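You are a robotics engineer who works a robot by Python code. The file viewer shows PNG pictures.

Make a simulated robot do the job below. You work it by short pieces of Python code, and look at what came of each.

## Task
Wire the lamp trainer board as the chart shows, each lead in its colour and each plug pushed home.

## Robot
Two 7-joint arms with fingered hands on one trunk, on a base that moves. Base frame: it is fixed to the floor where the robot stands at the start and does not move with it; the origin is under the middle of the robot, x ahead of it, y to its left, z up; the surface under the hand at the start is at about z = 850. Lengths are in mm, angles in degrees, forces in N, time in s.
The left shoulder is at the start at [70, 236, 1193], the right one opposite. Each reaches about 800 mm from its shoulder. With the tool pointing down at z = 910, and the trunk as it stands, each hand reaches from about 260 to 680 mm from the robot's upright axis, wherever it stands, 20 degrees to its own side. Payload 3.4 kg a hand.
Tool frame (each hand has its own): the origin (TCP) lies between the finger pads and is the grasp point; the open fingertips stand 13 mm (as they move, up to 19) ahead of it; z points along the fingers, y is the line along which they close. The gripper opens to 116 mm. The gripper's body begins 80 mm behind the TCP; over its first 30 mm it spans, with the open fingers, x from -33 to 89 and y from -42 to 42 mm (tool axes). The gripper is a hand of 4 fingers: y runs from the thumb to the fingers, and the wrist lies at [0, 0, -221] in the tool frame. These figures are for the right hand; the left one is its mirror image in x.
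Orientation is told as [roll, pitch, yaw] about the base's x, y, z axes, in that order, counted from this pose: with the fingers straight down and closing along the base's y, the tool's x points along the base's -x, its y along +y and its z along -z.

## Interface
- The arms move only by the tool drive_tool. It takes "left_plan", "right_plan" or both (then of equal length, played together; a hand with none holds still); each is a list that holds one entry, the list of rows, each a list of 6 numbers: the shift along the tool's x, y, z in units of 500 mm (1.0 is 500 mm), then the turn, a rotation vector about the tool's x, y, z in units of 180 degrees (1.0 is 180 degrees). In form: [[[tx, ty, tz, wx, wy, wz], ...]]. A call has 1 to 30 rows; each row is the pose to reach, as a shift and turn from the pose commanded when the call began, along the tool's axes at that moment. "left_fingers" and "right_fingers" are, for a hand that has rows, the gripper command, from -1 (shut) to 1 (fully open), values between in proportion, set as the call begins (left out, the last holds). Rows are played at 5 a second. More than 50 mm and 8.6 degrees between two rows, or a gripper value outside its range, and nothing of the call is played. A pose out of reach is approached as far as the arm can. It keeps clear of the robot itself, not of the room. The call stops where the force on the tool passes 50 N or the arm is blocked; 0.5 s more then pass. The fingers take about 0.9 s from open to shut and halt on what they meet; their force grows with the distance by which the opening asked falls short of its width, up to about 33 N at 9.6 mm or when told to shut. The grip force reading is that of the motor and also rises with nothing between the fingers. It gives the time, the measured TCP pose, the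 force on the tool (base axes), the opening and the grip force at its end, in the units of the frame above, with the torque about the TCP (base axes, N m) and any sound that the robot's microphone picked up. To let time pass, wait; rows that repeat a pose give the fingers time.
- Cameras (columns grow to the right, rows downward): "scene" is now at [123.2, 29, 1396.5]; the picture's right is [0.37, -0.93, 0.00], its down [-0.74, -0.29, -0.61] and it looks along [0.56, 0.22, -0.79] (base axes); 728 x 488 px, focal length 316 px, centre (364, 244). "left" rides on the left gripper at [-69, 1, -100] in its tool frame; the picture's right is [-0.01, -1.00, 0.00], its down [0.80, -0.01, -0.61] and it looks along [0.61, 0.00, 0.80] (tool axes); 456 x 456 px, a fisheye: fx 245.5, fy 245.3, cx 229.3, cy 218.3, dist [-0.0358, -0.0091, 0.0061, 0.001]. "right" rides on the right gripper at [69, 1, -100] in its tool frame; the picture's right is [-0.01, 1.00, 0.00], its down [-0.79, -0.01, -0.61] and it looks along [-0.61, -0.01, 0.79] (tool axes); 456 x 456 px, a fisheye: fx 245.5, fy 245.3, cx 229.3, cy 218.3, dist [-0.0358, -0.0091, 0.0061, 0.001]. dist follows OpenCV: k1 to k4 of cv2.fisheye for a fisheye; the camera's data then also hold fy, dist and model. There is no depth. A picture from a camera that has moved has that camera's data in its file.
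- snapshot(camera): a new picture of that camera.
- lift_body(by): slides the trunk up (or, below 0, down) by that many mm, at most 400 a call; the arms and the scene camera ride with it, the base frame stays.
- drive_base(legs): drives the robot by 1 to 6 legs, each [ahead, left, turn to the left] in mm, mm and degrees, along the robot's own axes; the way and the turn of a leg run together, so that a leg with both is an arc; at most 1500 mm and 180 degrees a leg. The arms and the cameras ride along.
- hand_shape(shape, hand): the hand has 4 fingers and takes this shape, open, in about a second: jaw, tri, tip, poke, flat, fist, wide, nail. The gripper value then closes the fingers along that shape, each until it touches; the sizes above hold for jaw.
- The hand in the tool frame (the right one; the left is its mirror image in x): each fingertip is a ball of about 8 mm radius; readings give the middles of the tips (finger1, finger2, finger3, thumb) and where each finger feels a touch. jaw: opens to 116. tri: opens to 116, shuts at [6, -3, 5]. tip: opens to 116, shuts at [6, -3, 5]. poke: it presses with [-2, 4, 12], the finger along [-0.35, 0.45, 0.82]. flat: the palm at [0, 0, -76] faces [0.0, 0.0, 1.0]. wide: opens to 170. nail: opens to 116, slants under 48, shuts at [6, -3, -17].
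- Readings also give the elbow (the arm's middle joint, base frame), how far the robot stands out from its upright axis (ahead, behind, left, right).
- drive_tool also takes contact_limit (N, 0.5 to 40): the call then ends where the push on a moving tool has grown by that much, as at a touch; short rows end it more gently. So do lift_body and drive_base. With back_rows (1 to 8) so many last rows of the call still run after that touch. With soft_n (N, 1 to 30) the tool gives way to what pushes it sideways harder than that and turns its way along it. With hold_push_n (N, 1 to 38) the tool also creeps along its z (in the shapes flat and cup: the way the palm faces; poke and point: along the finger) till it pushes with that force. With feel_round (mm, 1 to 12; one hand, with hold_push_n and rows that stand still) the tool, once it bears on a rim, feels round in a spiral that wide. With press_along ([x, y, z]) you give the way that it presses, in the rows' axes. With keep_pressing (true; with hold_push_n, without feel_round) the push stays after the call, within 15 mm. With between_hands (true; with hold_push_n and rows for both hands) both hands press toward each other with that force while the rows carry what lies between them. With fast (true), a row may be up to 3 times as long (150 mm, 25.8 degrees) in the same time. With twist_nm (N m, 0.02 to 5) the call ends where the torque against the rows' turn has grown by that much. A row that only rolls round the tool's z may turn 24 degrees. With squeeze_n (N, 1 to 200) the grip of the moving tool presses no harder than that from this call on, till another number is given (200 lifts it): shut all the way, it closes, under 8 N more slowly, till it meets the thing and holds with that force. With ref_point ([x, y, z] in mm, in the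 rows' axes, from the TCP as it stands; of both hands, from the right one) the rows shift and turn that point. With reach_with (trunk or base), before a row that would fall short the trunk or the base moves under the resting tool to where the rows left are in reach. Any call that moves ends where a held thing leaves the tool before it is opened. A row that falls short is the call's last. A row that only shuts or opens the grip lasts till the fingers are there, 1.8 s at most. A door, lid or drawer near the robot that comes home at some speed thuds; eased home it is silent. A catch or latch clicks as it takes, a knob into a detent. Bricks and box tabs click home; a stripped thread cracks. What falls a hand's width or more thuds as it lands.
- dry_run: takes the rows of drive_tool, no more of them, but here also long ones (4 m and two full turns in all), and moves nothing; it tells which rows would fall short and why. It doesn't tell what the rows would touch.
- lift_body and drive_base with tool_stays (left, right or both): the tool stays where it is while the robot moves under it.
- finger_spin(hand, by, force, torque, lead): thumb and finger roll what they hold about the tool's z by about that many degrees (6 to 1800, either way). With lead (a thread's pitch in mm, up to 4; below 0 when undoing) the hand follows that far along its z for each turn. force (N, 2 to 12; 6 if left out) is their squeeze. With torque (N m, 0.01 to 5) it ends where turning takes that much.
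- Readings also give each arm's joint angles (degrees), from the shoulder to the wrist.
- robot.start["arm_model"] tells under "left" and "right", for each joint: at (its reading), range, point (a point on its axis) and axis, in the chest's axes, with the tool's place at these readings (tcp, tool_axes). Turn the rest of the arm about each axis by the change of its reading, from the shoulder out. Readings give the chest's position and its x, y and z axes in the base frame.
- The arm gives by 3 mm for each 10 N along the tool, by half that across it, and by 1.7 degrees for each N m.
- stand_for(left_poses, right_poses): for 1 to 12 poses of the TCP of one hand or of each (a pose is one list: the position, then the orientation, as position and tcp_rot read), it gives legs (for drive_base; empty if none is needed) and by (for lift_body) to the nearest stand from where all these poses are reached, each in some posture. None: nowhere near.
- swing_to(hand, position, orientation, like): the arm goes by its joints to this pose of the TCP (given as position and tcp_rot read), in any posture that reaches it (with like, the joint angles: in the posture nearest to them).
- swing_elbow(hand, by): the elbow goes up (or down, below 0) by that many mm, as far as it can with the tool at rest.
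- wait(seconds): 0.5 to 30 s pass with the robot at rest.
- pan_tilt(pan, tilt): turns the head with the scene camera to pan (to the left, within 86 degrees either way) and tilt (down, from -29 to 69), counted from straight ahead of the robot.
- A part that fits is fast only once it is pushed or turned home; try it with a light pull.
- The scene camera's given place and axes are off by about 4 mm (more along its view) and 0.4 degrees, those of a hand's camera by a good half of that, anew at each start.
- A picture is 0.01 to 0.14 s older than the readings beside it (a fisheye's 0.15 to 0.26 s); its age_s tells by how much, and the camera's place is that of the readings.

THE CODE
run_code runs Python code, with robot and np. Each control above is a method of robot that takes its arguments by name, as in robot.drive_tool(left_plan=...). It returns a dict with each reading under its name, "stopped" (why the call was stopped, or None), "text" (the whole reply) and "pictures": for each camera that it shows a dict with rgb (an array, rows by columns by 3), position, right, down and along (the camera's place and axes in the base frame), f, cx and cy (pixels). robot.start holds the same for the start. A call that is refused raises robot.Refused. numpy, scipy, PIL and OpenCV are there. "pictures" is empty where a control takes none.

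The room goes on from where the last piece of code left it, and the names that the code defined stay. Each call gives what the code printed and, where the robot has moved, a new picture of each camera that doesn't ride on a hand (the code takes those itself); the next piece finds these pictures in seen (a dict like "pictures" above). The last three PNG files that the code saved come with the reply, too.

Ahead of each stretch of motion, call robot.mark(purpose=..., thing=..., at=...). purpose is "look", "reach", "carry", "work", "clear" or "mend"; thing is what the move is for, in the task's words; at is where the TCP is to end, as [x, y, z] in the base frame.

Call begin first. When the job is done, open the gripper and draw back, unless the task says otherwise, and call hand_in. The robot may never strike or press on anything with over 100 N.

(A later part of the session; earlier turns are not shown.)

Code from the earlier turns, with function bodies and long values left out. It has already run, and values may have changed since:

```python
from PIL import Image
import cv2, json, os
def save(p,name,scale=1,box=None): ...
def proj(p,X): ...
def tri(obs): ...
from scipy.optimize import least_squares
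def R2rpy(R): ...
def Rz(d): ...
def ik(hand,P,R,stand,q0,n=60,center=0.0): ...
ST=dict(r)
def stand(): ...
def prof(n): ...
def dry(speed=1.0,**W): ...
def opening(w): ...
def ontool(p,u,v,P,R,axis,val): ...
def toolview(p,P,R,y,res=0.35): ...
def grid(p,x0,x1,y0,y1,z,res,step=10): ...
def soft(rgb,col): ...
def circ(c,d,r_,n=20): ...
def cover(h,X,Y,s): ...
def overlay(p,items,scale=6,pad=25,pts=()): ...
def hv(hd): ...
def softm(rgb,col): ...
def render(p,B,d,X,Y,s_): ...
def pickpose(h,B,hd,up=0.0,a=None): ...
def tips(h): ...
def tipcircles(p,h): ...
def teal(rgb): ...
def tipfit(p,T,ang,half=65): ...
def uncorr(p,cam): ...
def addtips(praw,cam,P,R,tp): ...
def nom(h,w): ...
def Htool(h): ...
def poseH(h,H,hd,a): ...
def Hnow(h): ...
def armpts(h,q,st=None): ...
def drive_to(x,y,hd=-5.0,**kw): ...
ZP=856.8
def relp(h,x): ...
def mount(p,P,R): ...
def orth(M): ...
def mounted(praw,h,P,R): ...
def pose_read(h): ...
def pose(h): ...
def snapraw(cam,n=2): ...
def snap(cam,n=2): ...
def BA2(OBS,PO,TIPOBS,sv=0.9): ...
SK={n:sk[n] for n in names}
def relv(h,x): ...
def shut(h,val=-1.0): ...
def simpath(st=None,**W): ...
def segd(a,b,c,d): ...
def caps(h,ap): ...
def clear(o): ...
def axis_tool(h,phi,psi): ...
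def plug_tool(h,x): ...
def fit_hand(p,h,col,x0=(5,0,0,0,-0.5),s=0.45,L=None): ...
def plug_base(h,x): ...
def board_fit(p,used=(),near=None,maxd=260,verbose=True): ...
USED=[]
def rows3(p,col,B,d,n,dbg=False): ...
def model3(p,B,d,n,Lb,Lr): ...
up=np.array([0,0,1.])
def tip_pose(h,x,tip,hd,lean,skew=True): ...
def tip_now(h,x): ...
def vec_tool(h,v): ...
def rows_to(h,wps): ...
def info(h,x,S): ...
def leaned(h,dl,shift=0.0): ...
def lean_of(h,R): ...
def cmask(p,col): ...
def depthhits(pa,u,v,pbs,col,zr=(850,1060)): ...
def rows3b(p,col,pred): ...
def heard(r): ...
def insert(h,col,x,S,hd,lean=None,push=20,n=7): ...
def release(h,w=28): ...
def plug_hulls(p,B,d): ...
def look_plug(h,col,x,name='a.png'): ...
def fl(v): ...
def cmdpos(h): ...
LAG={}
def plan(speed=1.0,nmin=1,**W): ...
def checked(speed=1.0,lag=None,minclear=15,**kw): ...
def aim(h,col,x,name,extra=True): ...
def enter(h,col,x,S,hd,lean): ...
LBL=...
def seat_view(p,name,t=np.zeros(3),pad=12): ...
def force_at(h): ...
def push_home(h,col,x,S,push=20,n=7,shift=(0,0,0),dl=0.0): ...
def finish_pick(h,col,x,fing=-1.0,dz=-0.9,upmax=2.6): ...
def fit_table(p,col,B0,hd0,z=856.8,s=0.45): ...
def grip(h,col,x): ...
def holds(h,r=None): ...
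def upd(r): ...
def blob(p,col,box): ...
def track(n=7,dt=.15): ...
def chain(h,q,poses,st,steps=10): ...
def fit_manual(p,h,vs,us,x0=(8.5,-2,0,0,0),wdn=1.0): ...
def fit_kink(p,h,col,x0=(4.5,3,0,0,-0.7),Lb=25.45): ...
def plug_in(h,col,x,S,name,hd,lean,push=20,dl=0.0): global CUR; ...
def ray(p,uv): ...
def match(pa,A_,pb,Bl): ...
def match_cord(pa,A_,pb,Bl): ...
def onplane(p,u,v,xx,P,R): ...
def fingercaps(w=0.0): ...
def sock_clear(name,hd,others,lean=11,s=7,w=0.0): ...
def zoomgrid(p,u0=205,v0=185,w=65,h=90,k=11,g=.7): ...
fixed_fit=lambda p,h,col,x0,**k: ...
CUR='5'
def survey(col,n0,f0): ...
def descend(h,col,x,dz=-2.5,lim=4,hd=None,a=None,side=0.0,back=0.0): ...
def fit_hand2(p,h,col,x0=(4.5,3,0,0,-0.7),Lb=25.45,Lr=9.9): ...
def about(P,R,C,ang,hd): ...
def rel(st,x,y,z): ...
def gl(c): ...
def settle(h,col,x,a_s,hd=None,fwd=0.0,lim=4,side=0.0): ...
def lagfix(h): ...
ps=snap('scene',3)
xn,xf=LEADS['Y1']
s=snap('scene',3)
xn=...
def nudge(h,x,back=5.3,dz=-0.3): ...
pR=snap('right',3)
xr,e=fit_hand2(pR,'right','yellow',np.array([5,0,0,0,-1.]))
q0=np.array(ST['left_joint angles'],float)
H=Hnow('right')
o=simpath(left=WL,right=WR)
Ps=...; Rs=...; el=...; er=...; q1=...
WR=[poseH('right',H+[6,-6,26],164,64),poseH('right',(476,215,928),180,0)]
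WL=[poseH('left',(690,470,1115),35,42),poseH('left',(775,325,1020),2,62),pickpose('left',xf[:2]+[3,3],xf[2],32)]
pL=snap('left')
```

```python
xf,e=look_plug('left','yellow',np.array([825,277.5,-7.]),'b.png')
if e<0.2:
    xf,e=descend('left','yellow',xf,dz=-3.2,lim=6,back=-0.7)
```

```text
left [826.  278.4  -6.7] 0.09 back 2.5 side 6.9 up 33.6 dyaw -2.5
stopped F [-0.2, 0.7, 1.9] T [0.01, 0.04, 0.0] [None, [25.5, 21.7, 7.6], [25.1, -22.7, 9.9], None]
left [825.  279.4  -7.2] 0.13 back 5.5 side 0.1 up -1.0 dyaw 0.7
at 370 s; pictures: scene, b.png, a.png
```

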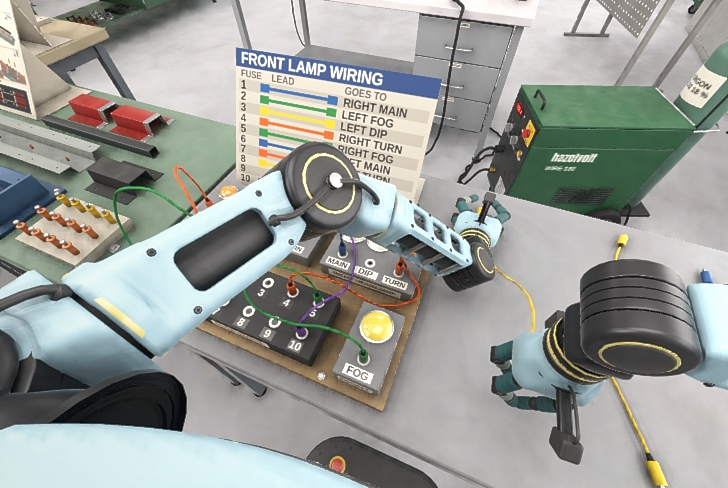

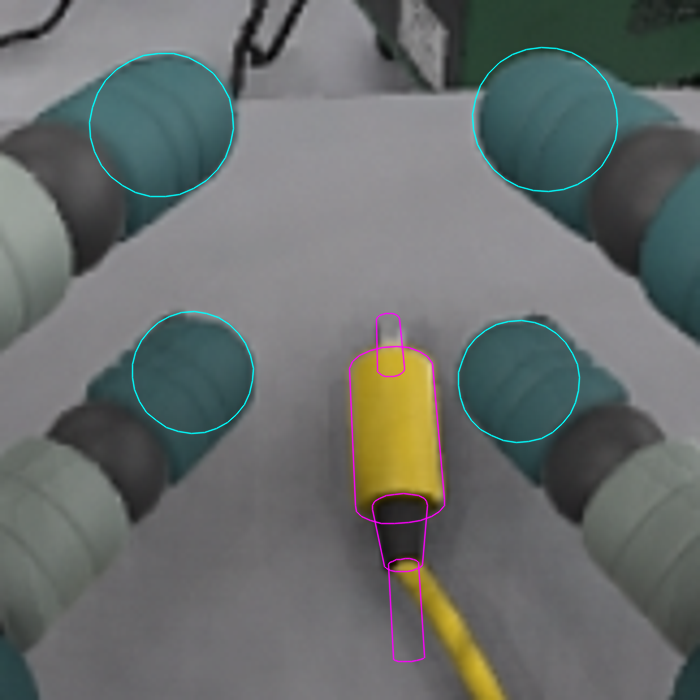

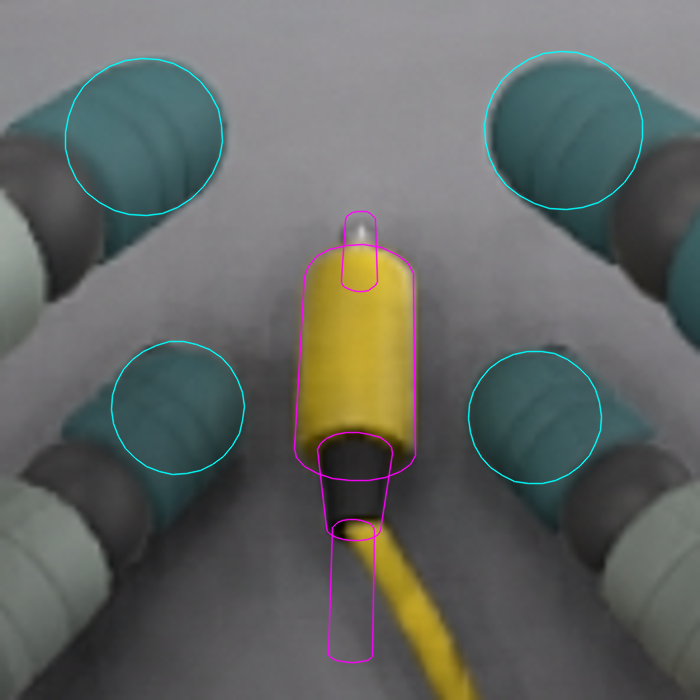

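```python
t=grip('left','yellow',xf); holds('left')
pL=snap('left',3); xl,e=fit_hand2(pL,'left','yellow',np.array([6,0,0,0,-1.])); print(xl,e)
print(ps['position'],s['position'])
save(ps,'b.png',4,(290,160,630,420)); save(s,'s.png',4,(90,140,430,400))
```

```text
grip 32.4 F [-0.2, -1.3, 2.2] touch [None, [18.6, 7.8, 4.1], [19.3, -7.5, 4.3], None] [[-19.4, 5.7, 3.8], [18.4, 11.7, 4.2], [19.7, -11.0, 4.9], [-18.9, -1.9, 1.3]]
left holds: half gap 7.7, offset -0.0
[ 4.8  0.9 -4.4  1.7 -1. ] [-0.   0.  -0.1 12. ]
[ 241.5  681.7 1380.7] [ 298.4  369.8 1380.7]
at 372 s; pictures: scene, a.png, b.png, s.png
```

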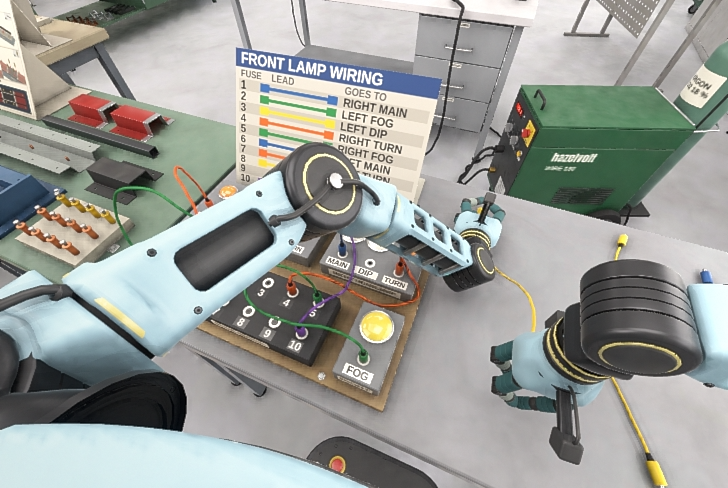

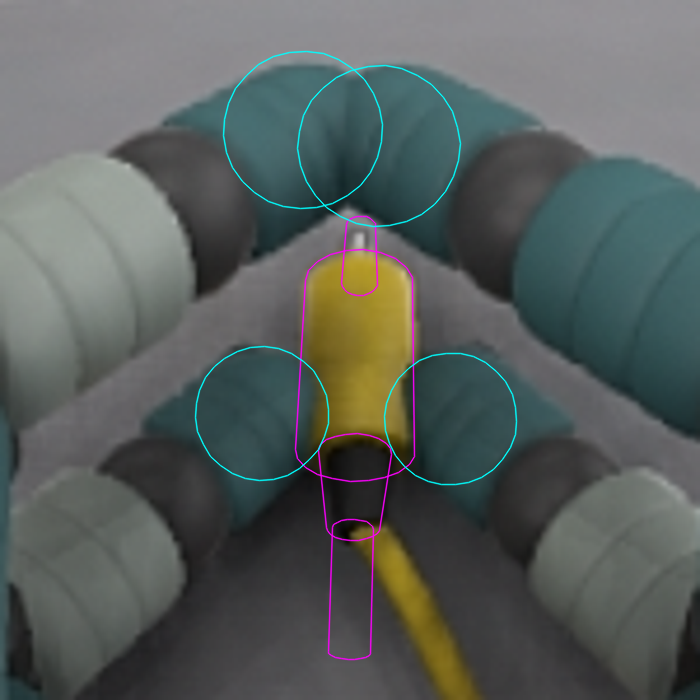

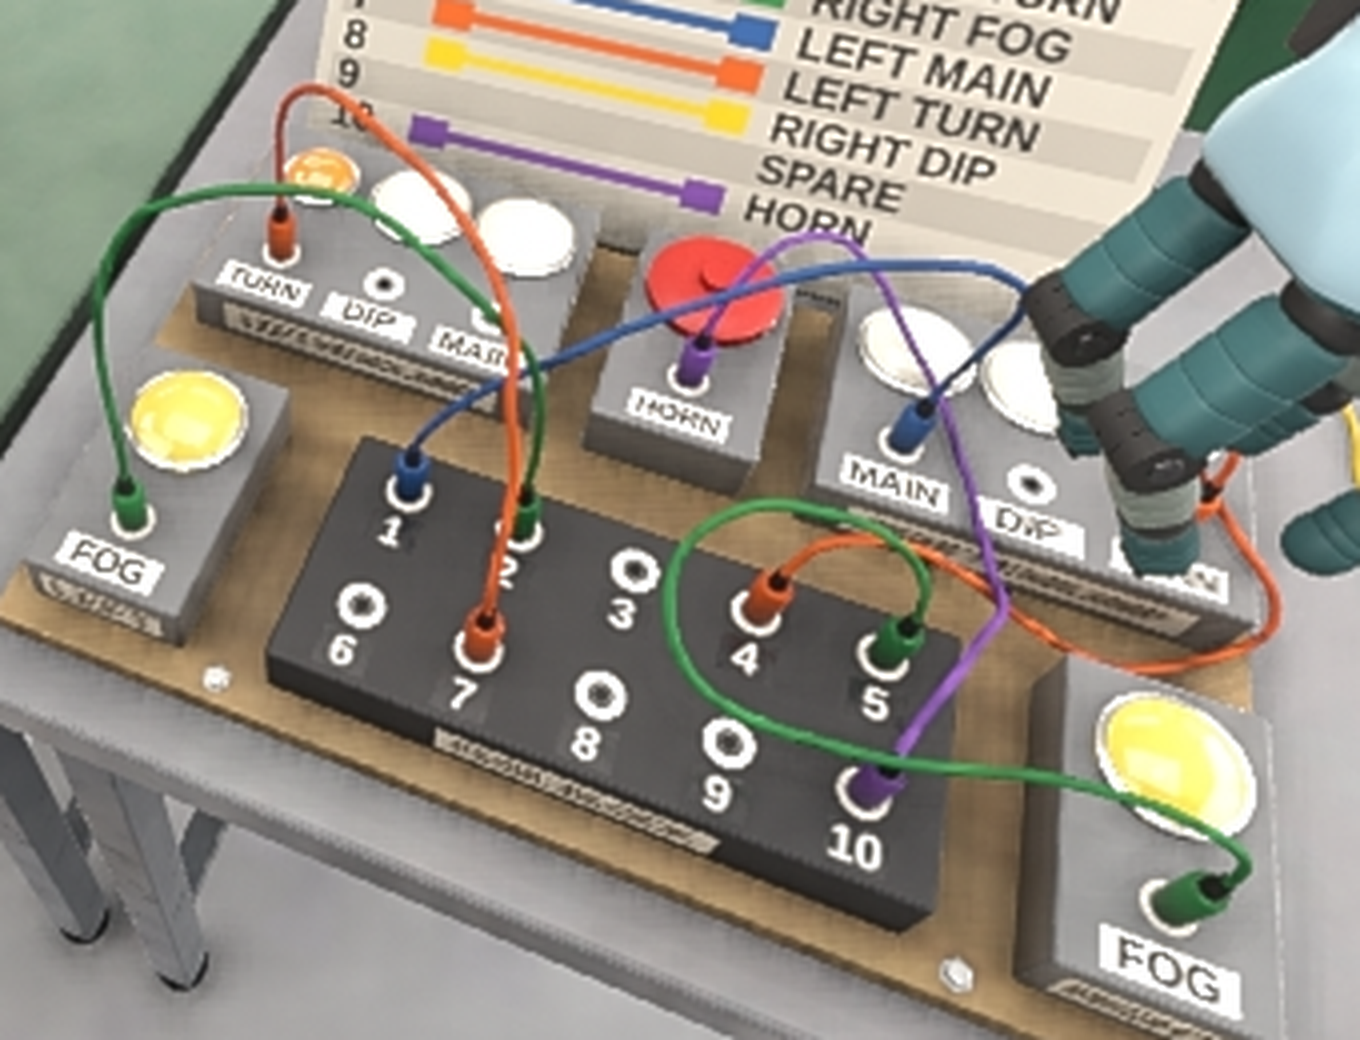

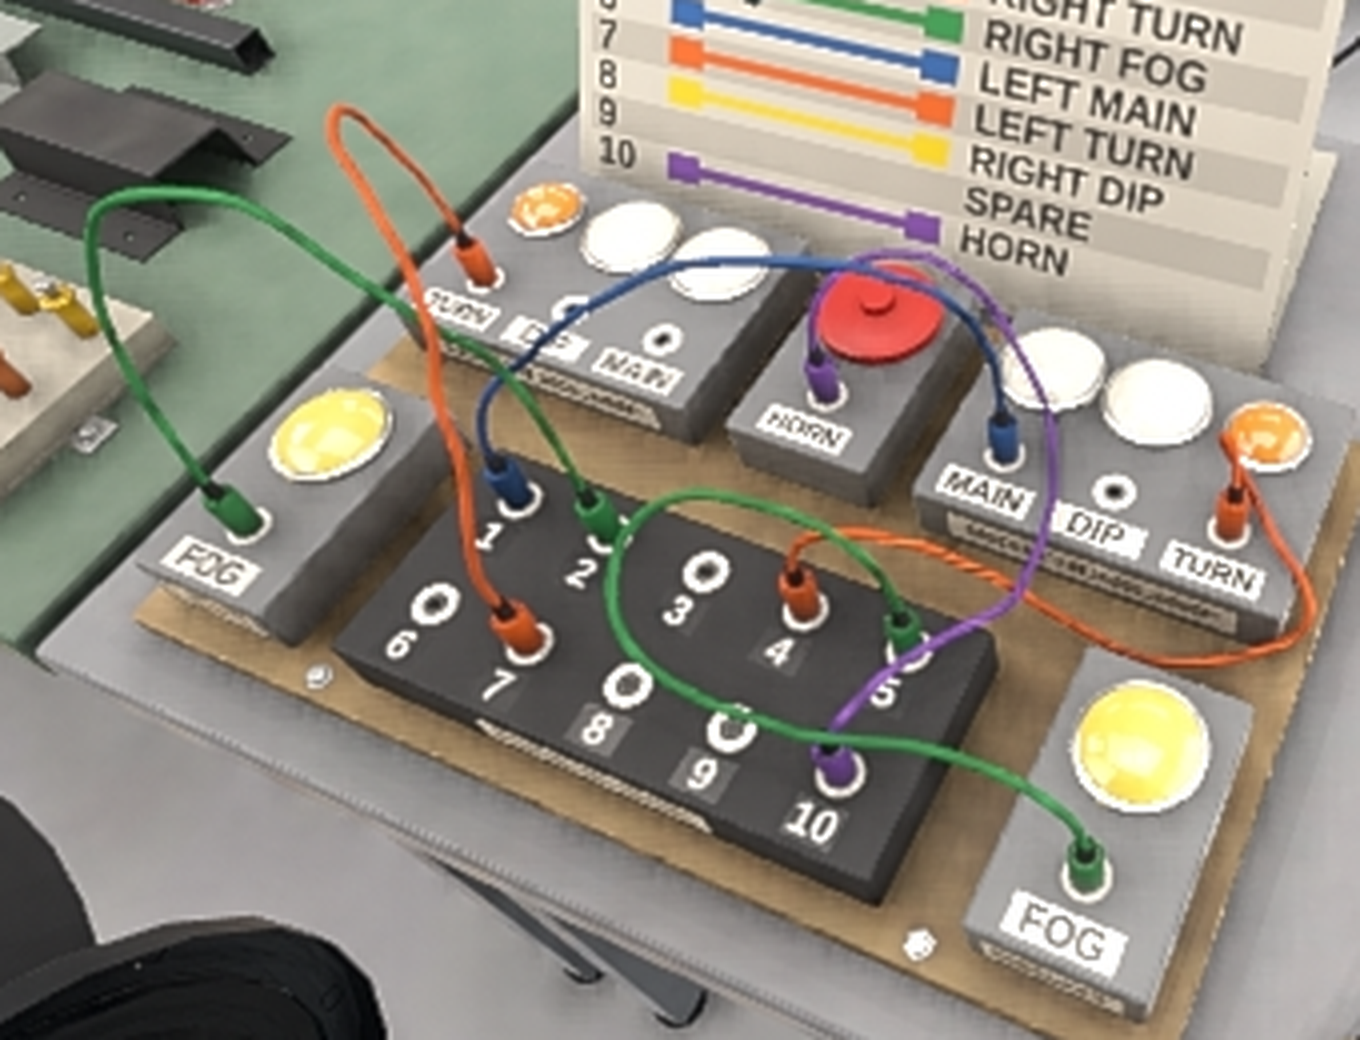

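```python
from scipy.interpolate import CubicSpline
def cord3d(a,b,views,L=388):
    a=SK[a]+[0,0,34]; b=SK[b]+[0,0,34]; K=7; tt=np.linspace(0,1,K+2); u=np.linspace(0,1,70)
    D=[(p,np.vstack([np.linspace(m,n,12) for m,n in zip(np.array(q)[:-1],np.array(q)[1:])]),np.array(q,float)) for p,q in views]
    def cv_(v): return CubicSpline(tt,np.vstack([a,v.reshape(K,3),b]))(u)
    def f(v):
        X=cv_(v); o=[]
        for p,d,q in D:
            uv=proj(p,X); M=np.linalg.norm(uv[:,None]-d[None],axis=2); o+=[M.min(1),np.linalg.norm(uv[:,None]-q[None],axis=2).min(0)*.5]
        sl=np.linalg.norm(np.diff(X,axis=0),axis=1)
        return np.r_[np.concatenate(o),(sl-L/69)*.8,np.diff(X,2,axis=0).ravel()*.8]
    X0=[]
    for t_ in tt[1:-1]:
        ob=[]
        for p,d,q in D:
            sl=np.r_[0,np.cumsum(np.linalg.norm(np.diff(d,axis=0),axis=1))]; ob.append((p,*d[np.searchsorted(sl,t_*sl[-1])]))
        X0.append(tri(ob)[0])
    o=least_squares(f,np.ravel(X0)); return cv_(o.x),np.sqrt(np.mean(o.fun**2))
c1=lambda q:np.array(q)/4+[290,160]; c2=lambda q:np.array(q)/4+[90,140]
CORD={}
for nm,a_,b_,q1,q2 in [
 ('g5','5','RF',[(912,622),(922,575),(880,528),(790,504),(720,520),(675,570),(672,640),(720,708),(820,752),(950,768),(1080,782),(1190,820),(1243,860),(1228,882)],[(900,615),(870,555),(800,512),(710,493),(645,515),(612,580),(635,655),(720,712),(830,737),(940,748),(1030,785),(1085,845)]),
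 ('o7','7','LT',[(487,615),(505,520),(515,400),(505,290),(460,205),(390,135),(315,88),(283,120),(281,205)],[(503,605),(470,550),(458,450),(430,340),(390,235),(345,165),(333,120),(350,110),(410,165),(460,235)]),
 ('g2','2','LF',[(528,495),(538,400),(505,315),(430,245),(350,197),(250,187),(150,207),(100,280),(105,380),(125,480)],[(585,490),(540,410),(480,345),(380,292),(280,220),(190,193),(105,205),(95,280),(135,385),(208,483)]),
 ('b1','1','RM',[(412,450),(450,405),(540,365),(660,318),(790,275),(900,264),(990,270),(1025,300),(990,345),(930,400)],[(495,455),(483,405),(530,345),(620,288),(710,263),(830,263),(920,285),(980,335),(1003,415)]),
 ('p10','10','H',[(895,765),(950,680),(1000,605),(975,500),(935,380),(885,280),(835,238),(780,245),(735,285),(705,340)],[(828,738),(880,680),(960,630),(1020,590),(1050,490),(1040,385),(985,295),(910,252),(845,265),(815,310),(817,350)])]:
    X,er=cord3d(a_,b_,[(ps,c1(q1)),(s,c2(q2))]); CORD[nm]=X; print(nm,round(er,2),np.round(X[::7]).astype(int).tolist())
def topview(extra=()):
    k=2.2; im=np.full((int(420*k),int(520*k),3),255,np.uint8); T=lambda X:np.c_[(880-np.atleast_2d(X)[:,1])*k,(760-np.atleast_2d(X)[:,0])*k].round().astype(np.int32)
    for n,S_ in SK.items(): cv2.circle(im,tuple(map(int,T(S_)[0])),int(7*k),(0,0,0),-1 if n in USED else 1); cv2.putText(im,n,tuple(map(int,T(S_)[0]+[16,16])),0,.5,(0,0,0),1)
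    for n,X in CORD.items():
        c_={'g':(0,150,0),'o':(255,120,0),'b':(0,60,220),'p':(140,0,200),'y':(200,180,0)}[n[0]]; cv2.polylines(im,[T(X)],False,c_,3,cv2.LINE_AA)
        for P_ in X[5:-3:7]: cv2.putText(im,str(int(P_[2])),tuple(map(int,T(P_)[0]+[4,-4])),0,.42,c_,1)
    for X in extra: cv2.polylines(im,[T(X)],True,(255,0,0),1,cv2.LINE_AA)
    return im
Image.fromarray(topview()).save('a.png')
```

```text
g5 0.62 [[506, 523, 934], [512, 543, 970], [507, 583, 985], [485, 613, 980], [459, 612, 957], [446, 581, 937], [440, 542, 950], [442, 510, 959], [444, 477, 964], [443, 443, 960]]
o7 0.69 [[461, 678, 934], [470, 679, 971], [486, 682, 998], [500, 687, 1021], [513, 694, 1043], [527, 706, 1059], [546, 732, 1068], [576, 768, 1063], [607, 797, 1033], [629, 812, 983]]
g2 0.59 [[519, 673, 934], [524, 679, 982], [520, 690, 1023], [514, 710, 1059], [517, 741, 1074], [526, 776, 1067], [517, 807, 1065], [505, 832, 1044], [493, 839, 1008], [479, 834, 968]]
b1 0.59 [[523, 722, 934], [525, 704, 976], [526, 678, 1010], [529, 649, 1038], [537, 622, 1056], [554, 599, 1057], [577, 579, 1042], [584, 546, 1041], [590, 522, 1023], [603, 516, 977]]
p10 0.54 [[448, 528, 934], [479, 513, 935], [513, 494, 925], [551, 485, 912], [592, 491, 906], [629, 505, 912], [655, 525, 927], [663, 553, 954], [652, 583, 972], [631, 605, 965]]
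at 372 s; pictures: a.png
```

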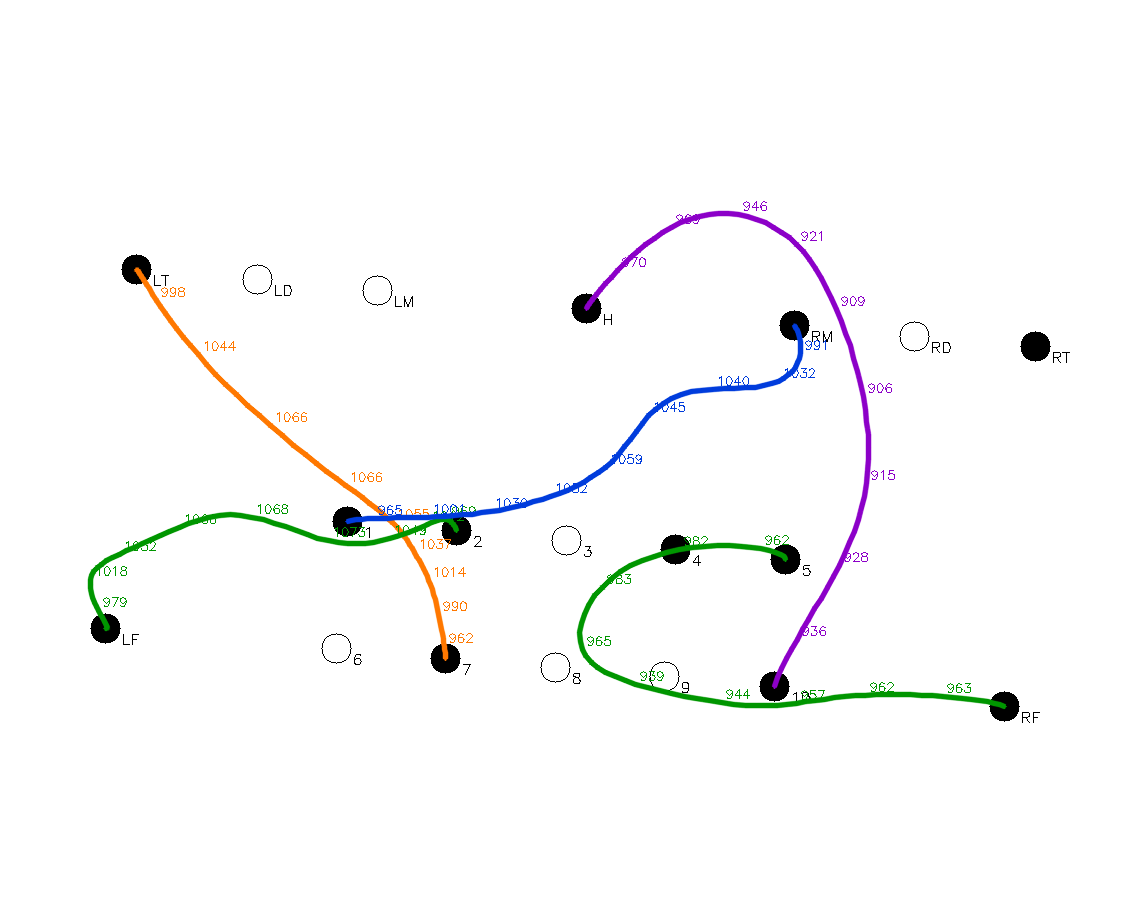

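```python
H=Hnow('left'); st=stand(); st2=(130,680,-4,1176)
WL=[poseH('left',H+[-10,0,34],-6,68),poseH('left',(745,300,1040),35,38),poseH('left',(715,350,1100),105,5),poseH('left',(725,405,1115),165,-6)]
WR=[poseH('right',(500,195,1020),180,-2),poseH('right',(560,215,1115),180,-4)]
o=simpath(left=WL,right=WR); clear(o)
ql2=o['left'][-1][0]; qr2=o['right'][-1][0]
chain('left',ql2,[('pre',poseH('left',(695,745,960),168,-14)),('LD',poseH('left',SK['LD']+[0,0,20],168,-14))],st2)
chain('right',qr2,[('pre',poseH('right',(490,650,1000),185,-12)),('3',poseH('right',SK['3']+[0,0,20],180,-14))],st2)
robot.mark(purpose="carry", thing="first yellow lead to LEFT DIP and fuse 3", at=fl(SK['LD']+[0,0,30]))
r=checked(left=WL,right=WR,speed=.95)
if r and holds('left') and holds('right'):
    r=drive_to(130,672,-4); holds('left'); holds('right'); print(Hnow('left'),Hnow('right'))
save(snap('scene'),'s.png',2)
```

```text
left max err 0.0 min margin 5 end q [ 120.   22. -104.   76.  -67.   90.  130.] elbow [ 492.  650. 1301.]
right max err 0.0 min margin 4 end q [119.  42. -90. 115. 114. -97. -20.] elbow [ 403.  -59. 1283.]
clearance [ 84.  72.  65.  69.  72.  74.  82.  88.  95. 103. 112. 122. 132. 144. 154. 158. 160. 158. 157. 155. 153. 151. 149. 147. 146.]
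  pre      err 0.0 (max 0.0) margin 27 (min 27) [ 101.   33. -104.   95.  -93.   73.  145.] elbow [ 468. 1019. 1216.]
  LD       err 0.0 (max 0.0) margin 19 (min 19) [  87.   43.  -94.  113. -107.   79.  153.] elbow [ 449. 1060. 1162.]
  pre      err 0.0 (max 0.0) margin 19 (min 19) [110.  23. -97. 125.  93. -81.   3.] elbow [ 429.  343. 1262.]
  3        err 0.0 (max 0.0) margin 19 (min 18) [  97.   26. -104.  125.   75.  -79.    7.] elbow [ 435.  326. 1203.]
left [705.8, 411.4, 1117.8] [-0.1, 6.0, 165.0] F [0.7, -1.1, -0.6] w 2.0 g 32.7 q [110.0, 24.0, -90.0, 78.0, -78.0, 98.0, 134.0]
right [540.8, 217.6, 1118.1] [0.0, -3.9, -0.1] F [-0.7, 0.3, -0.2] w 1.3 g 32.9 q [116.0, 43.0, -87.0, 116.0, 113.0, -98.0, -18.0]
t 378.8 stopped None chest [173.1, 359.3, 1178.0] ['left_touch: [-, [18.1, 7.2, 3.8], [18.2, -7.1, 4.9], -]', 'right_touch: [-, [-18.9, 8.4, 4.2], [-18.6, -6.5, 4.5], -]', "left joints allow a turn about the tool's z of: [300.0, -40.0]", "right joints allow a turn about the tool's z of: [220.0, -150.0]"]
left holds: half gap 7.2, offset -0.9
right holds: half gap 7.5, offset -0.2
stand [ 125.9  668.7   -3.5 1179. ] None
left holds: half gap 6.3, offset -0.2
right holds: half gap 6.8, offset -1.1
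[ 682.5  720.3 1115.5] [ 521.3  529.9 1115.1]
at 382 s; pictures: scene, s.png
```

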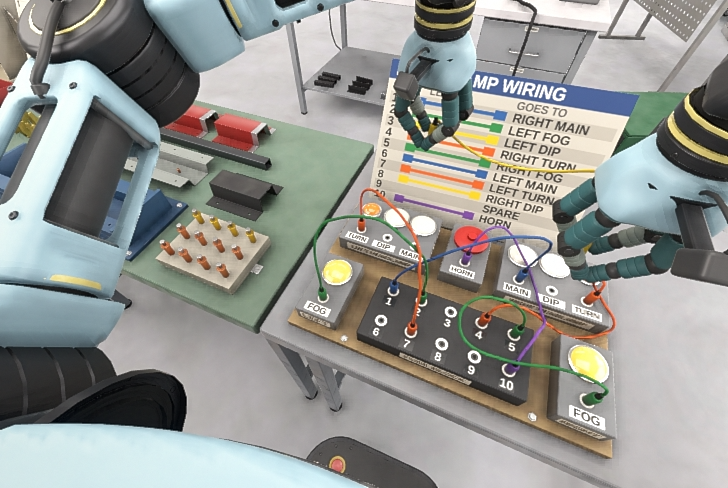

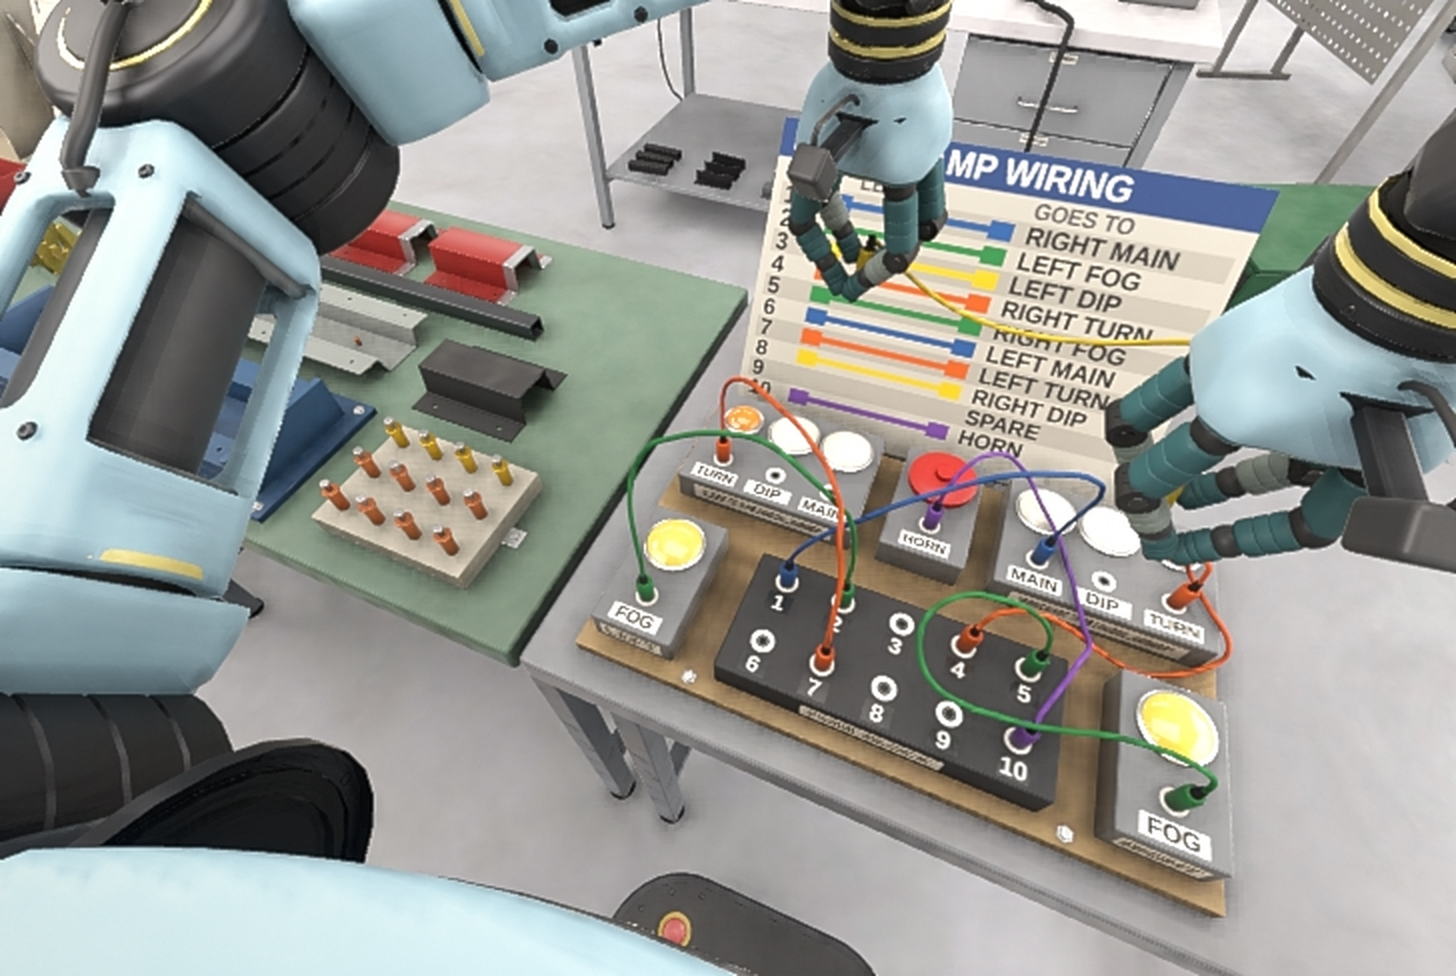

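```python
pL=snap('left',3); pR=snap('right',3)
xl,e=fit_hand2(pL,'left','yellow',np.array([5,0,-2,1,-1.])); print(xl,e)
xr,e=fit_hand2(pR,'right','yellow',xr); print(xr,e)
Image.fromarray(np.hstack([overlay(pL,[plug_base('left',xl)]),overlay(pR,[plug_base('right',xr)])])).save('a.png')
Image.fromarray(np.hstack([pL['rgb'],pR['rgb']])).resize((1824,912),Image.LANCZOS).save('h.png')
```

```text
[ 4.8  1.   0.6  0.1 -1. ] [-0.   0.1 -0.5 12. ]
[ 6.9  2.2  2.   2.  -1. ] [ 0. -0.  0. 12.]
at 382 s; pictures: a.png, h.png
```

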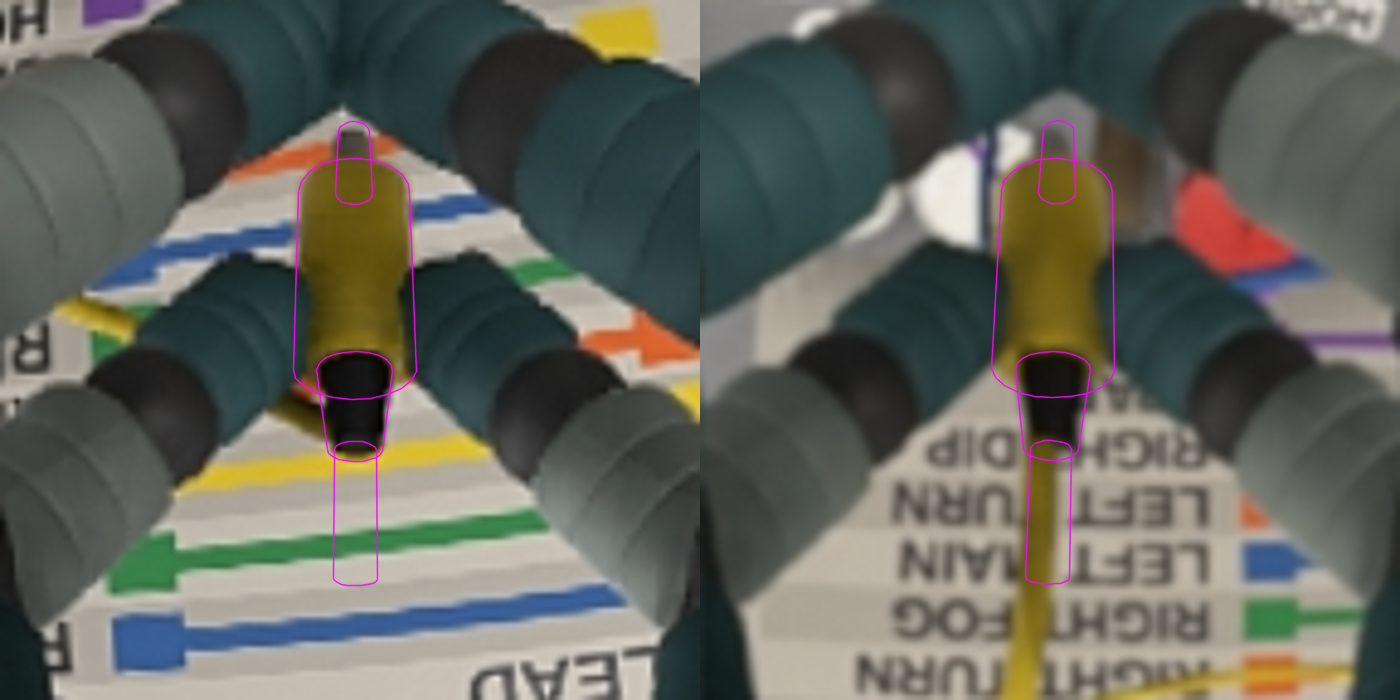

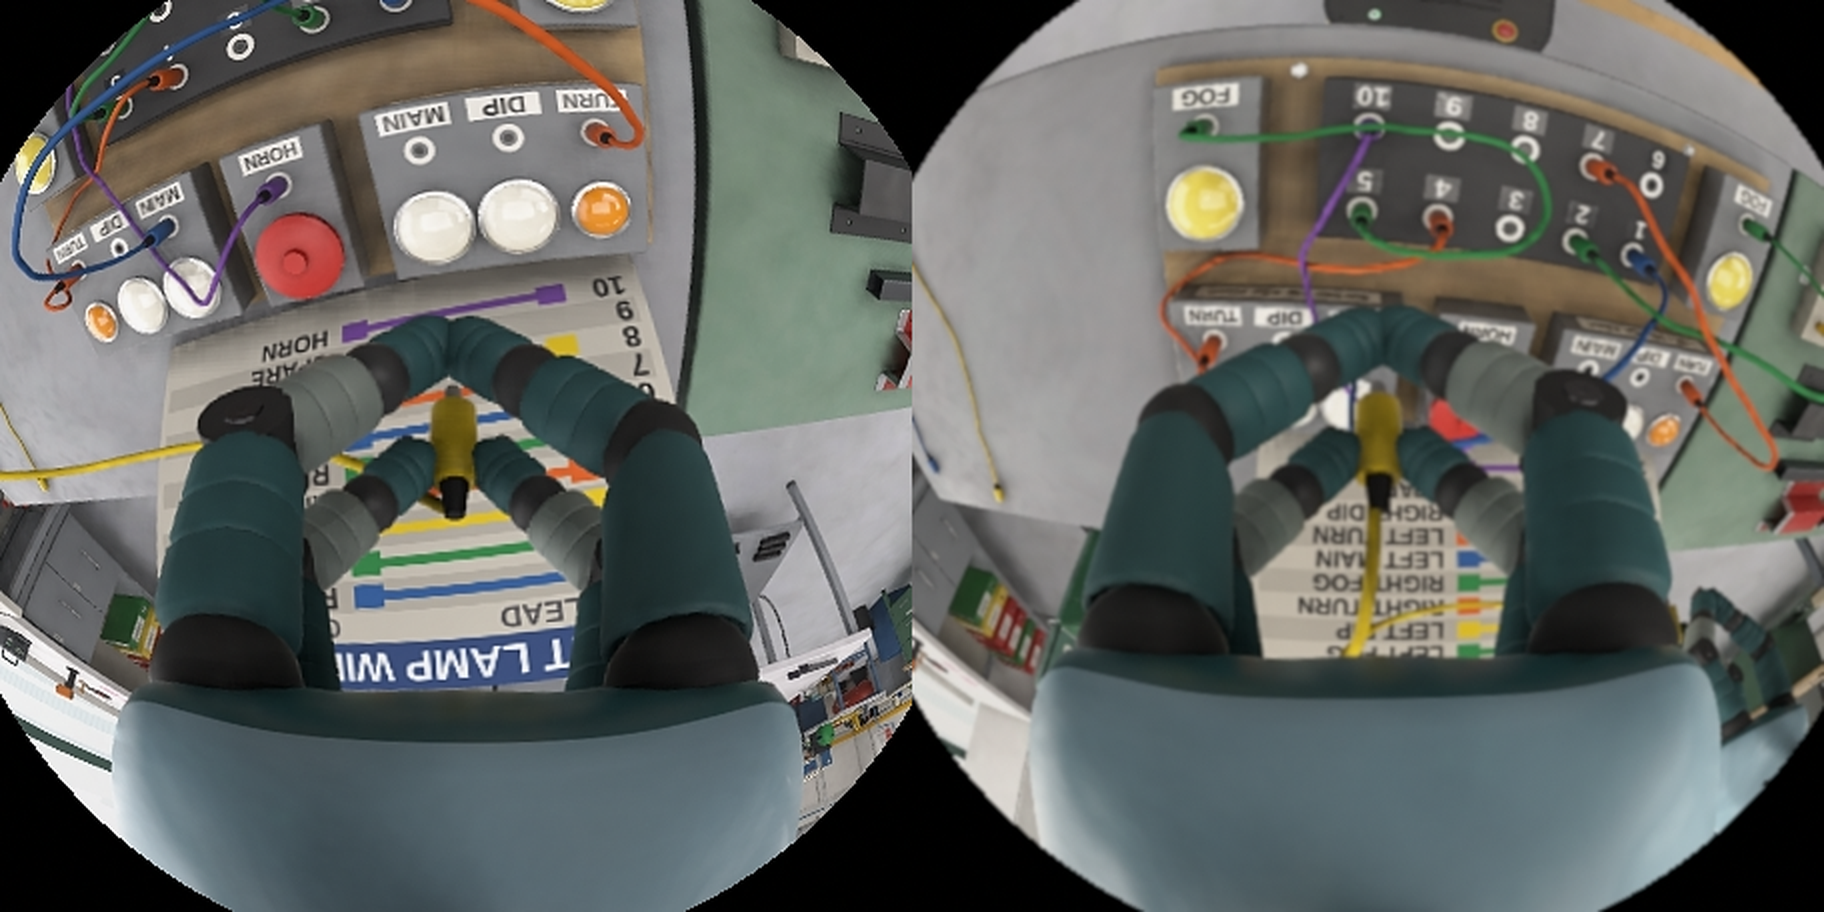

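```python
hdl,leanl=170,16
WL=[poseH('left',(698,738,1020),168,-12),poseH('left',(682,752,962),170,-15),tip_pose('left',xl,SK['LD']+[12,-2,22],hdl,leanl),tip_pose('left',xl,SK['LD']+[0,0,10],hdl,leanl)]
WR=[poseH('right',(515,570,1110),182,-6)]
o=simpath(left=WL,right=WR); clear(o)
r=checked(left=WL,right=WR,speed=.7)
if r: holds('left'); xl2,S=aim('left','yellow',xl,'LD'); print(cmdpos('left')-pose('left')[0])
```

```text
left max err 0.0 min margin 16 end q [  96.   44. -102.  114. -104.   75.  156.] elbow [ 439. 1054. 1197.]
right max err 0.0 min margin 18 end q [118.  36. -90. 116. 113. -93. -14.] elbow [ 385.  279. 1293.]
clearance [146. 147. 148. 136. 121. 115.]
left [613.8, 766.7, 940.8] [-0.8, 16.3, 170.1] F [-0.3, 0.4, -0.9] w 2.0 g 33.2 q [97.0, 44.0, -102.0, 115.0, -104.0, 75.0, 157.0]
right [495.7, 567.3, 1113.3] [-0.2, -6.3, 2.0] F [0.6, 0.4, -0.2] w 1.3 g 33.3 q [116.0, 36.0, -87.0, 117.0, 111.0, -95.0, -13.0]
t 384.5 stopped None chest [130.3, 668.5, 1179.3] ['left_touch: [-, [19.7, 7.2, 3.5], [19.4, -6.8, 5.4], -]', 'right_touch: [-, [-19.4, 7.9, 4.3], [-18.2, -6.1, 4.4], -]', "left joints allow a turn about the tool's z of: [330.0, -20.0]", "right joints allow a turn about the tool's z of: [220.0, -160.0]"]
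left holds: half gap 7.0, offset 0.5
no rings
[ 4.9  0.6  1.   0.  -1. ] [-0.  0. -0. 12.] tip-socket [-0.3  0.6 11.6] axis [-0.026, -0.001, -1.0]
[ 1.3 -1.4 -1.8]
at 385 s; pictures: scene, a.png, h.png
```

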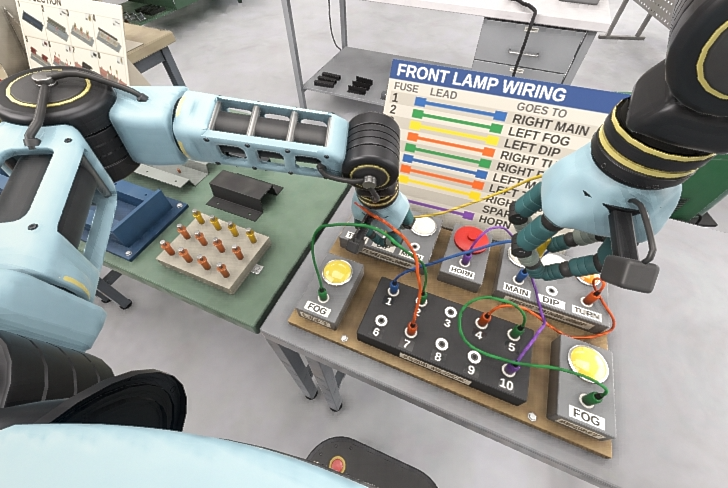

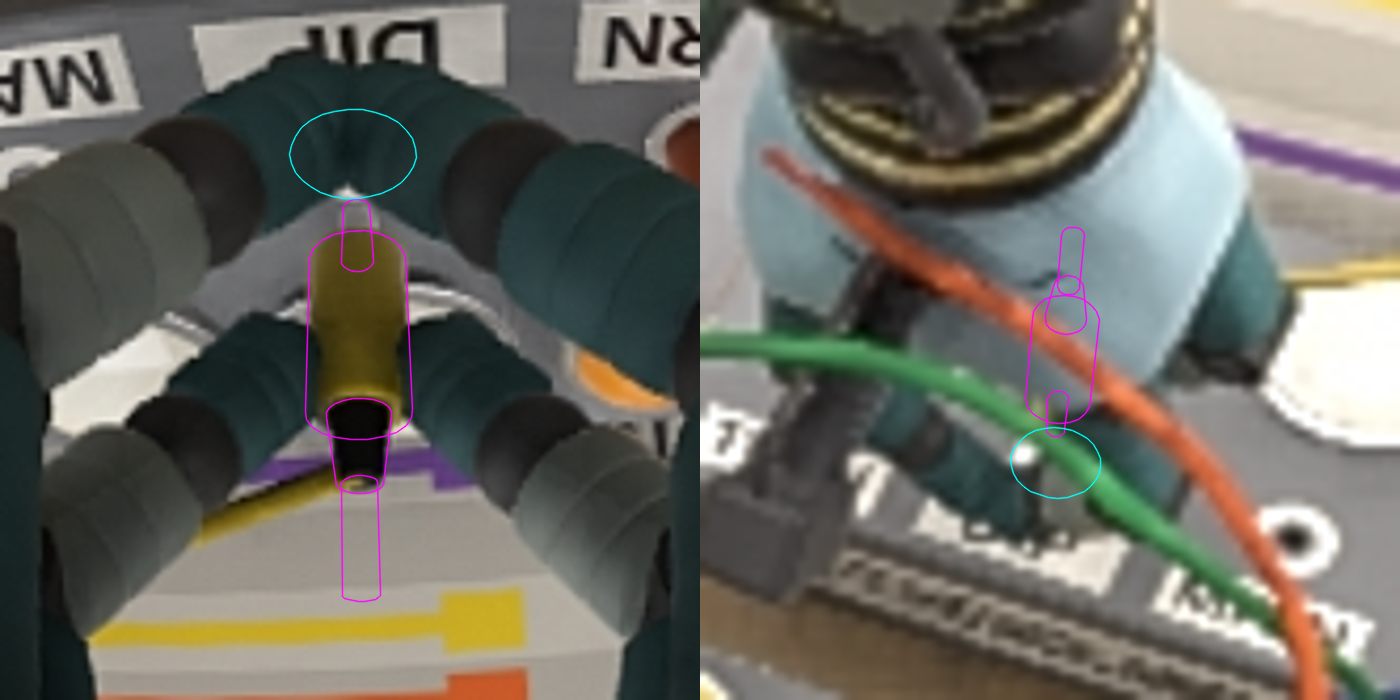

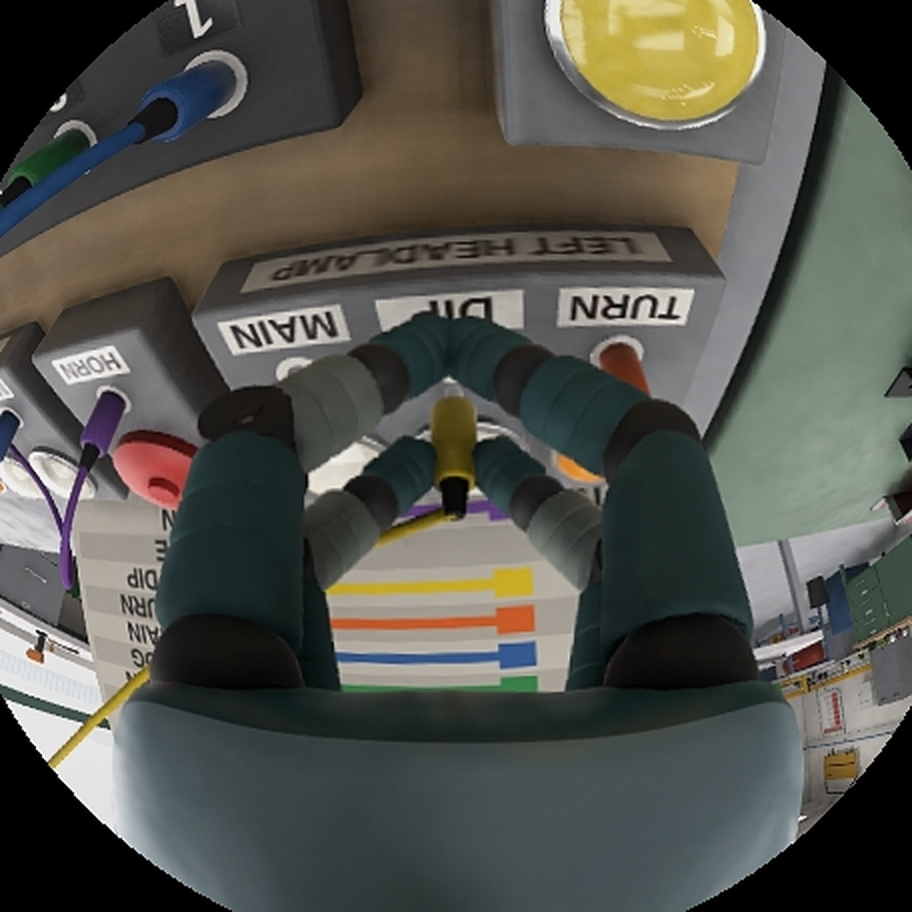

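```python
def neighbours(p,ns,t=np.zeros(3)):
    return np.hstack([cv2.resize(overlay(p,[],pad=8,pts=[circ(SK[n]+t,up,9.6,40)]),(400,400)) for n in ns])
pL=snap('left',4); Image.fromarray(neighbours(pL,['LM','LD','LT','1'])).save('a.png'); print(tip_now('left',xl2)-SK['LD'],cmdpos('left')-pose('left')[0])
```

```text
[-0.3  0.6 11.6] [ 1.3 -1.4 -1.8]
at 385 s; pictures: scene, a.png
```

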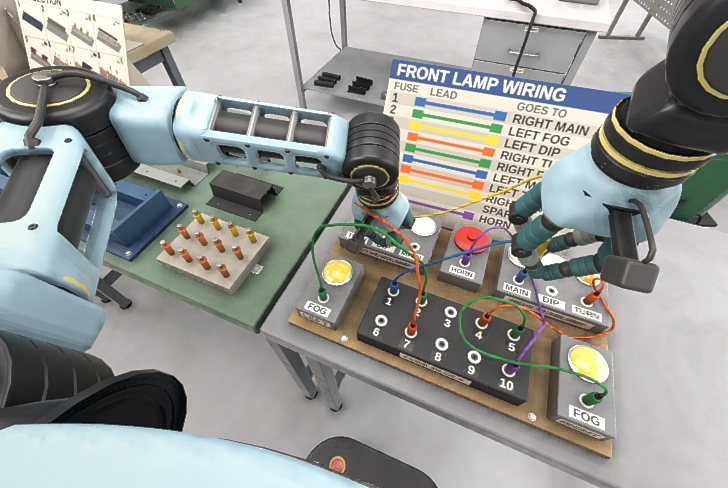

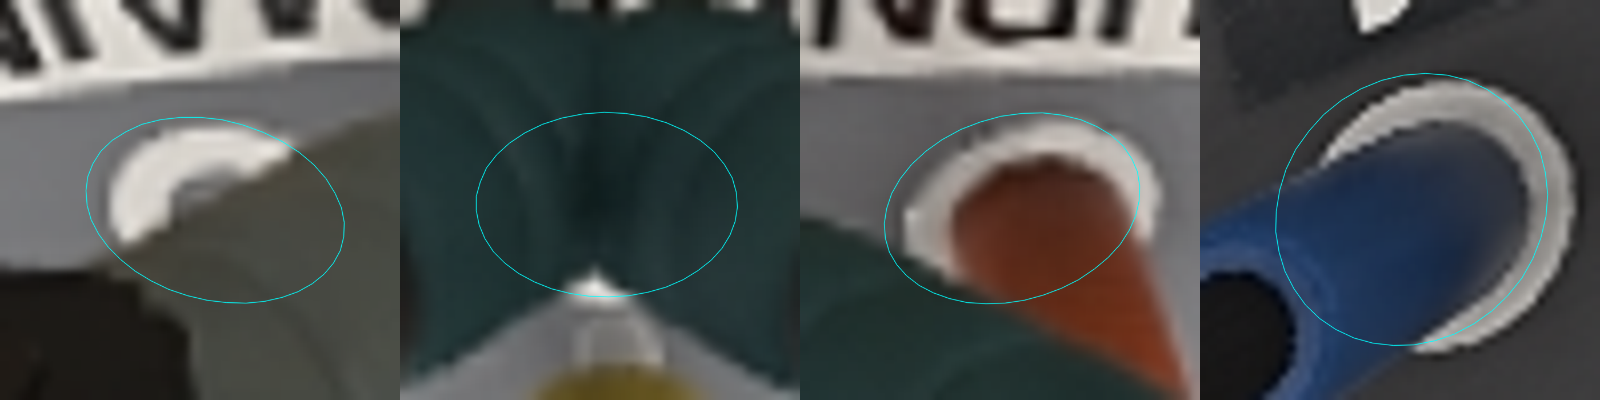

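```python
def enter(h,col,x,S,hd,lean,t0=None):
    z0=(tip_now(h,x)-S)[2]; zs=[z for z in (6,) if z<z0-2]+[2.0,-0.5,-3,-5.5]
    W=[tip_pose(h,x,S+[0,0,z],hd,lean) for z in zs]
    r=upd(robot.drive_tool(**{h+'_plan':rows_to(h,W)},contact_limit=7)); p=snap(h); t,obs=board_fit(p,USED+[CUR],verbose=False); x2,e=fit_hand2(p,h,col,x)
    if not obs and t0 is not None: t=np.array(t0,float)
    d=tip_now(h,x2)-(SK[CUR]+t)
    print('enter',np.round(d,1),x2,'F',ST[h+'_wrist_force'],bool(r['stopped']),heard(r),ST.get(h+'_touch'))
    Image.fromarray(overlay(p,[plug_base(h,x2)],pad=25,pts=[circ(SK[CUR]+t,up,10,30)])).save('b.png')
    return d,x2,SK[CUR]+t
def plug_in(h,col,x,S,name,hd,lean,push=20,dl=0.0,t0=None):
    global CUR; CUR=name
    robot.mark(purpose="work", thing=f"{col} plug into socket {LBL.get(name,'fuse '+name)}", at=fl(tip_pose(h,x,S-[0,0,10],hd,lean)[0]))
    d,x2,S2=enter(h,col,x,S,hd,lean,t0)
    if d[2]<-2.0 and np.hypot(*d[:2])<2.3:
        F=np.array(ST[h+'_wrist_force']); sh=np.r_[np.clip(F[:2]*0.3,-1,1),0]*(np.hypot(*F[:2])>1.2)
        ok=push_home(h,col,x2,S2,push=push,shift=sh,dl=dl)
        if ok: USED.append(name)
        return ok
    return False
xl=xl2
ok=plug_in('left','yellow',xl,SK['LD']+[0.7,1.8,0],'LD',hdl,16.5,dl=-1.5,t0=(1.1,1.4,0)); print(ok)
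```

```text
no rings
enter [ 0.8  0.2 -3.8] [ 5.1  0.5  0.7 -0.  -1. ] F [0.2, 0.1, 6.2] False [] [None, [19.0, 7.0, 4.1], [19.3, -6.8, 5.5], None]
push [  1.3  -0.1 -10.5] [ 5.6 -2.4  0.8 -0.2 -1. ] [0.8, 0.5, 16.9] None ['heard: snap'] push acts 2 mm from the pinch toward the free pair (Fz 16.9) lean 15.9
True
at 388 s; pictures: scene, b.png, a.png
```

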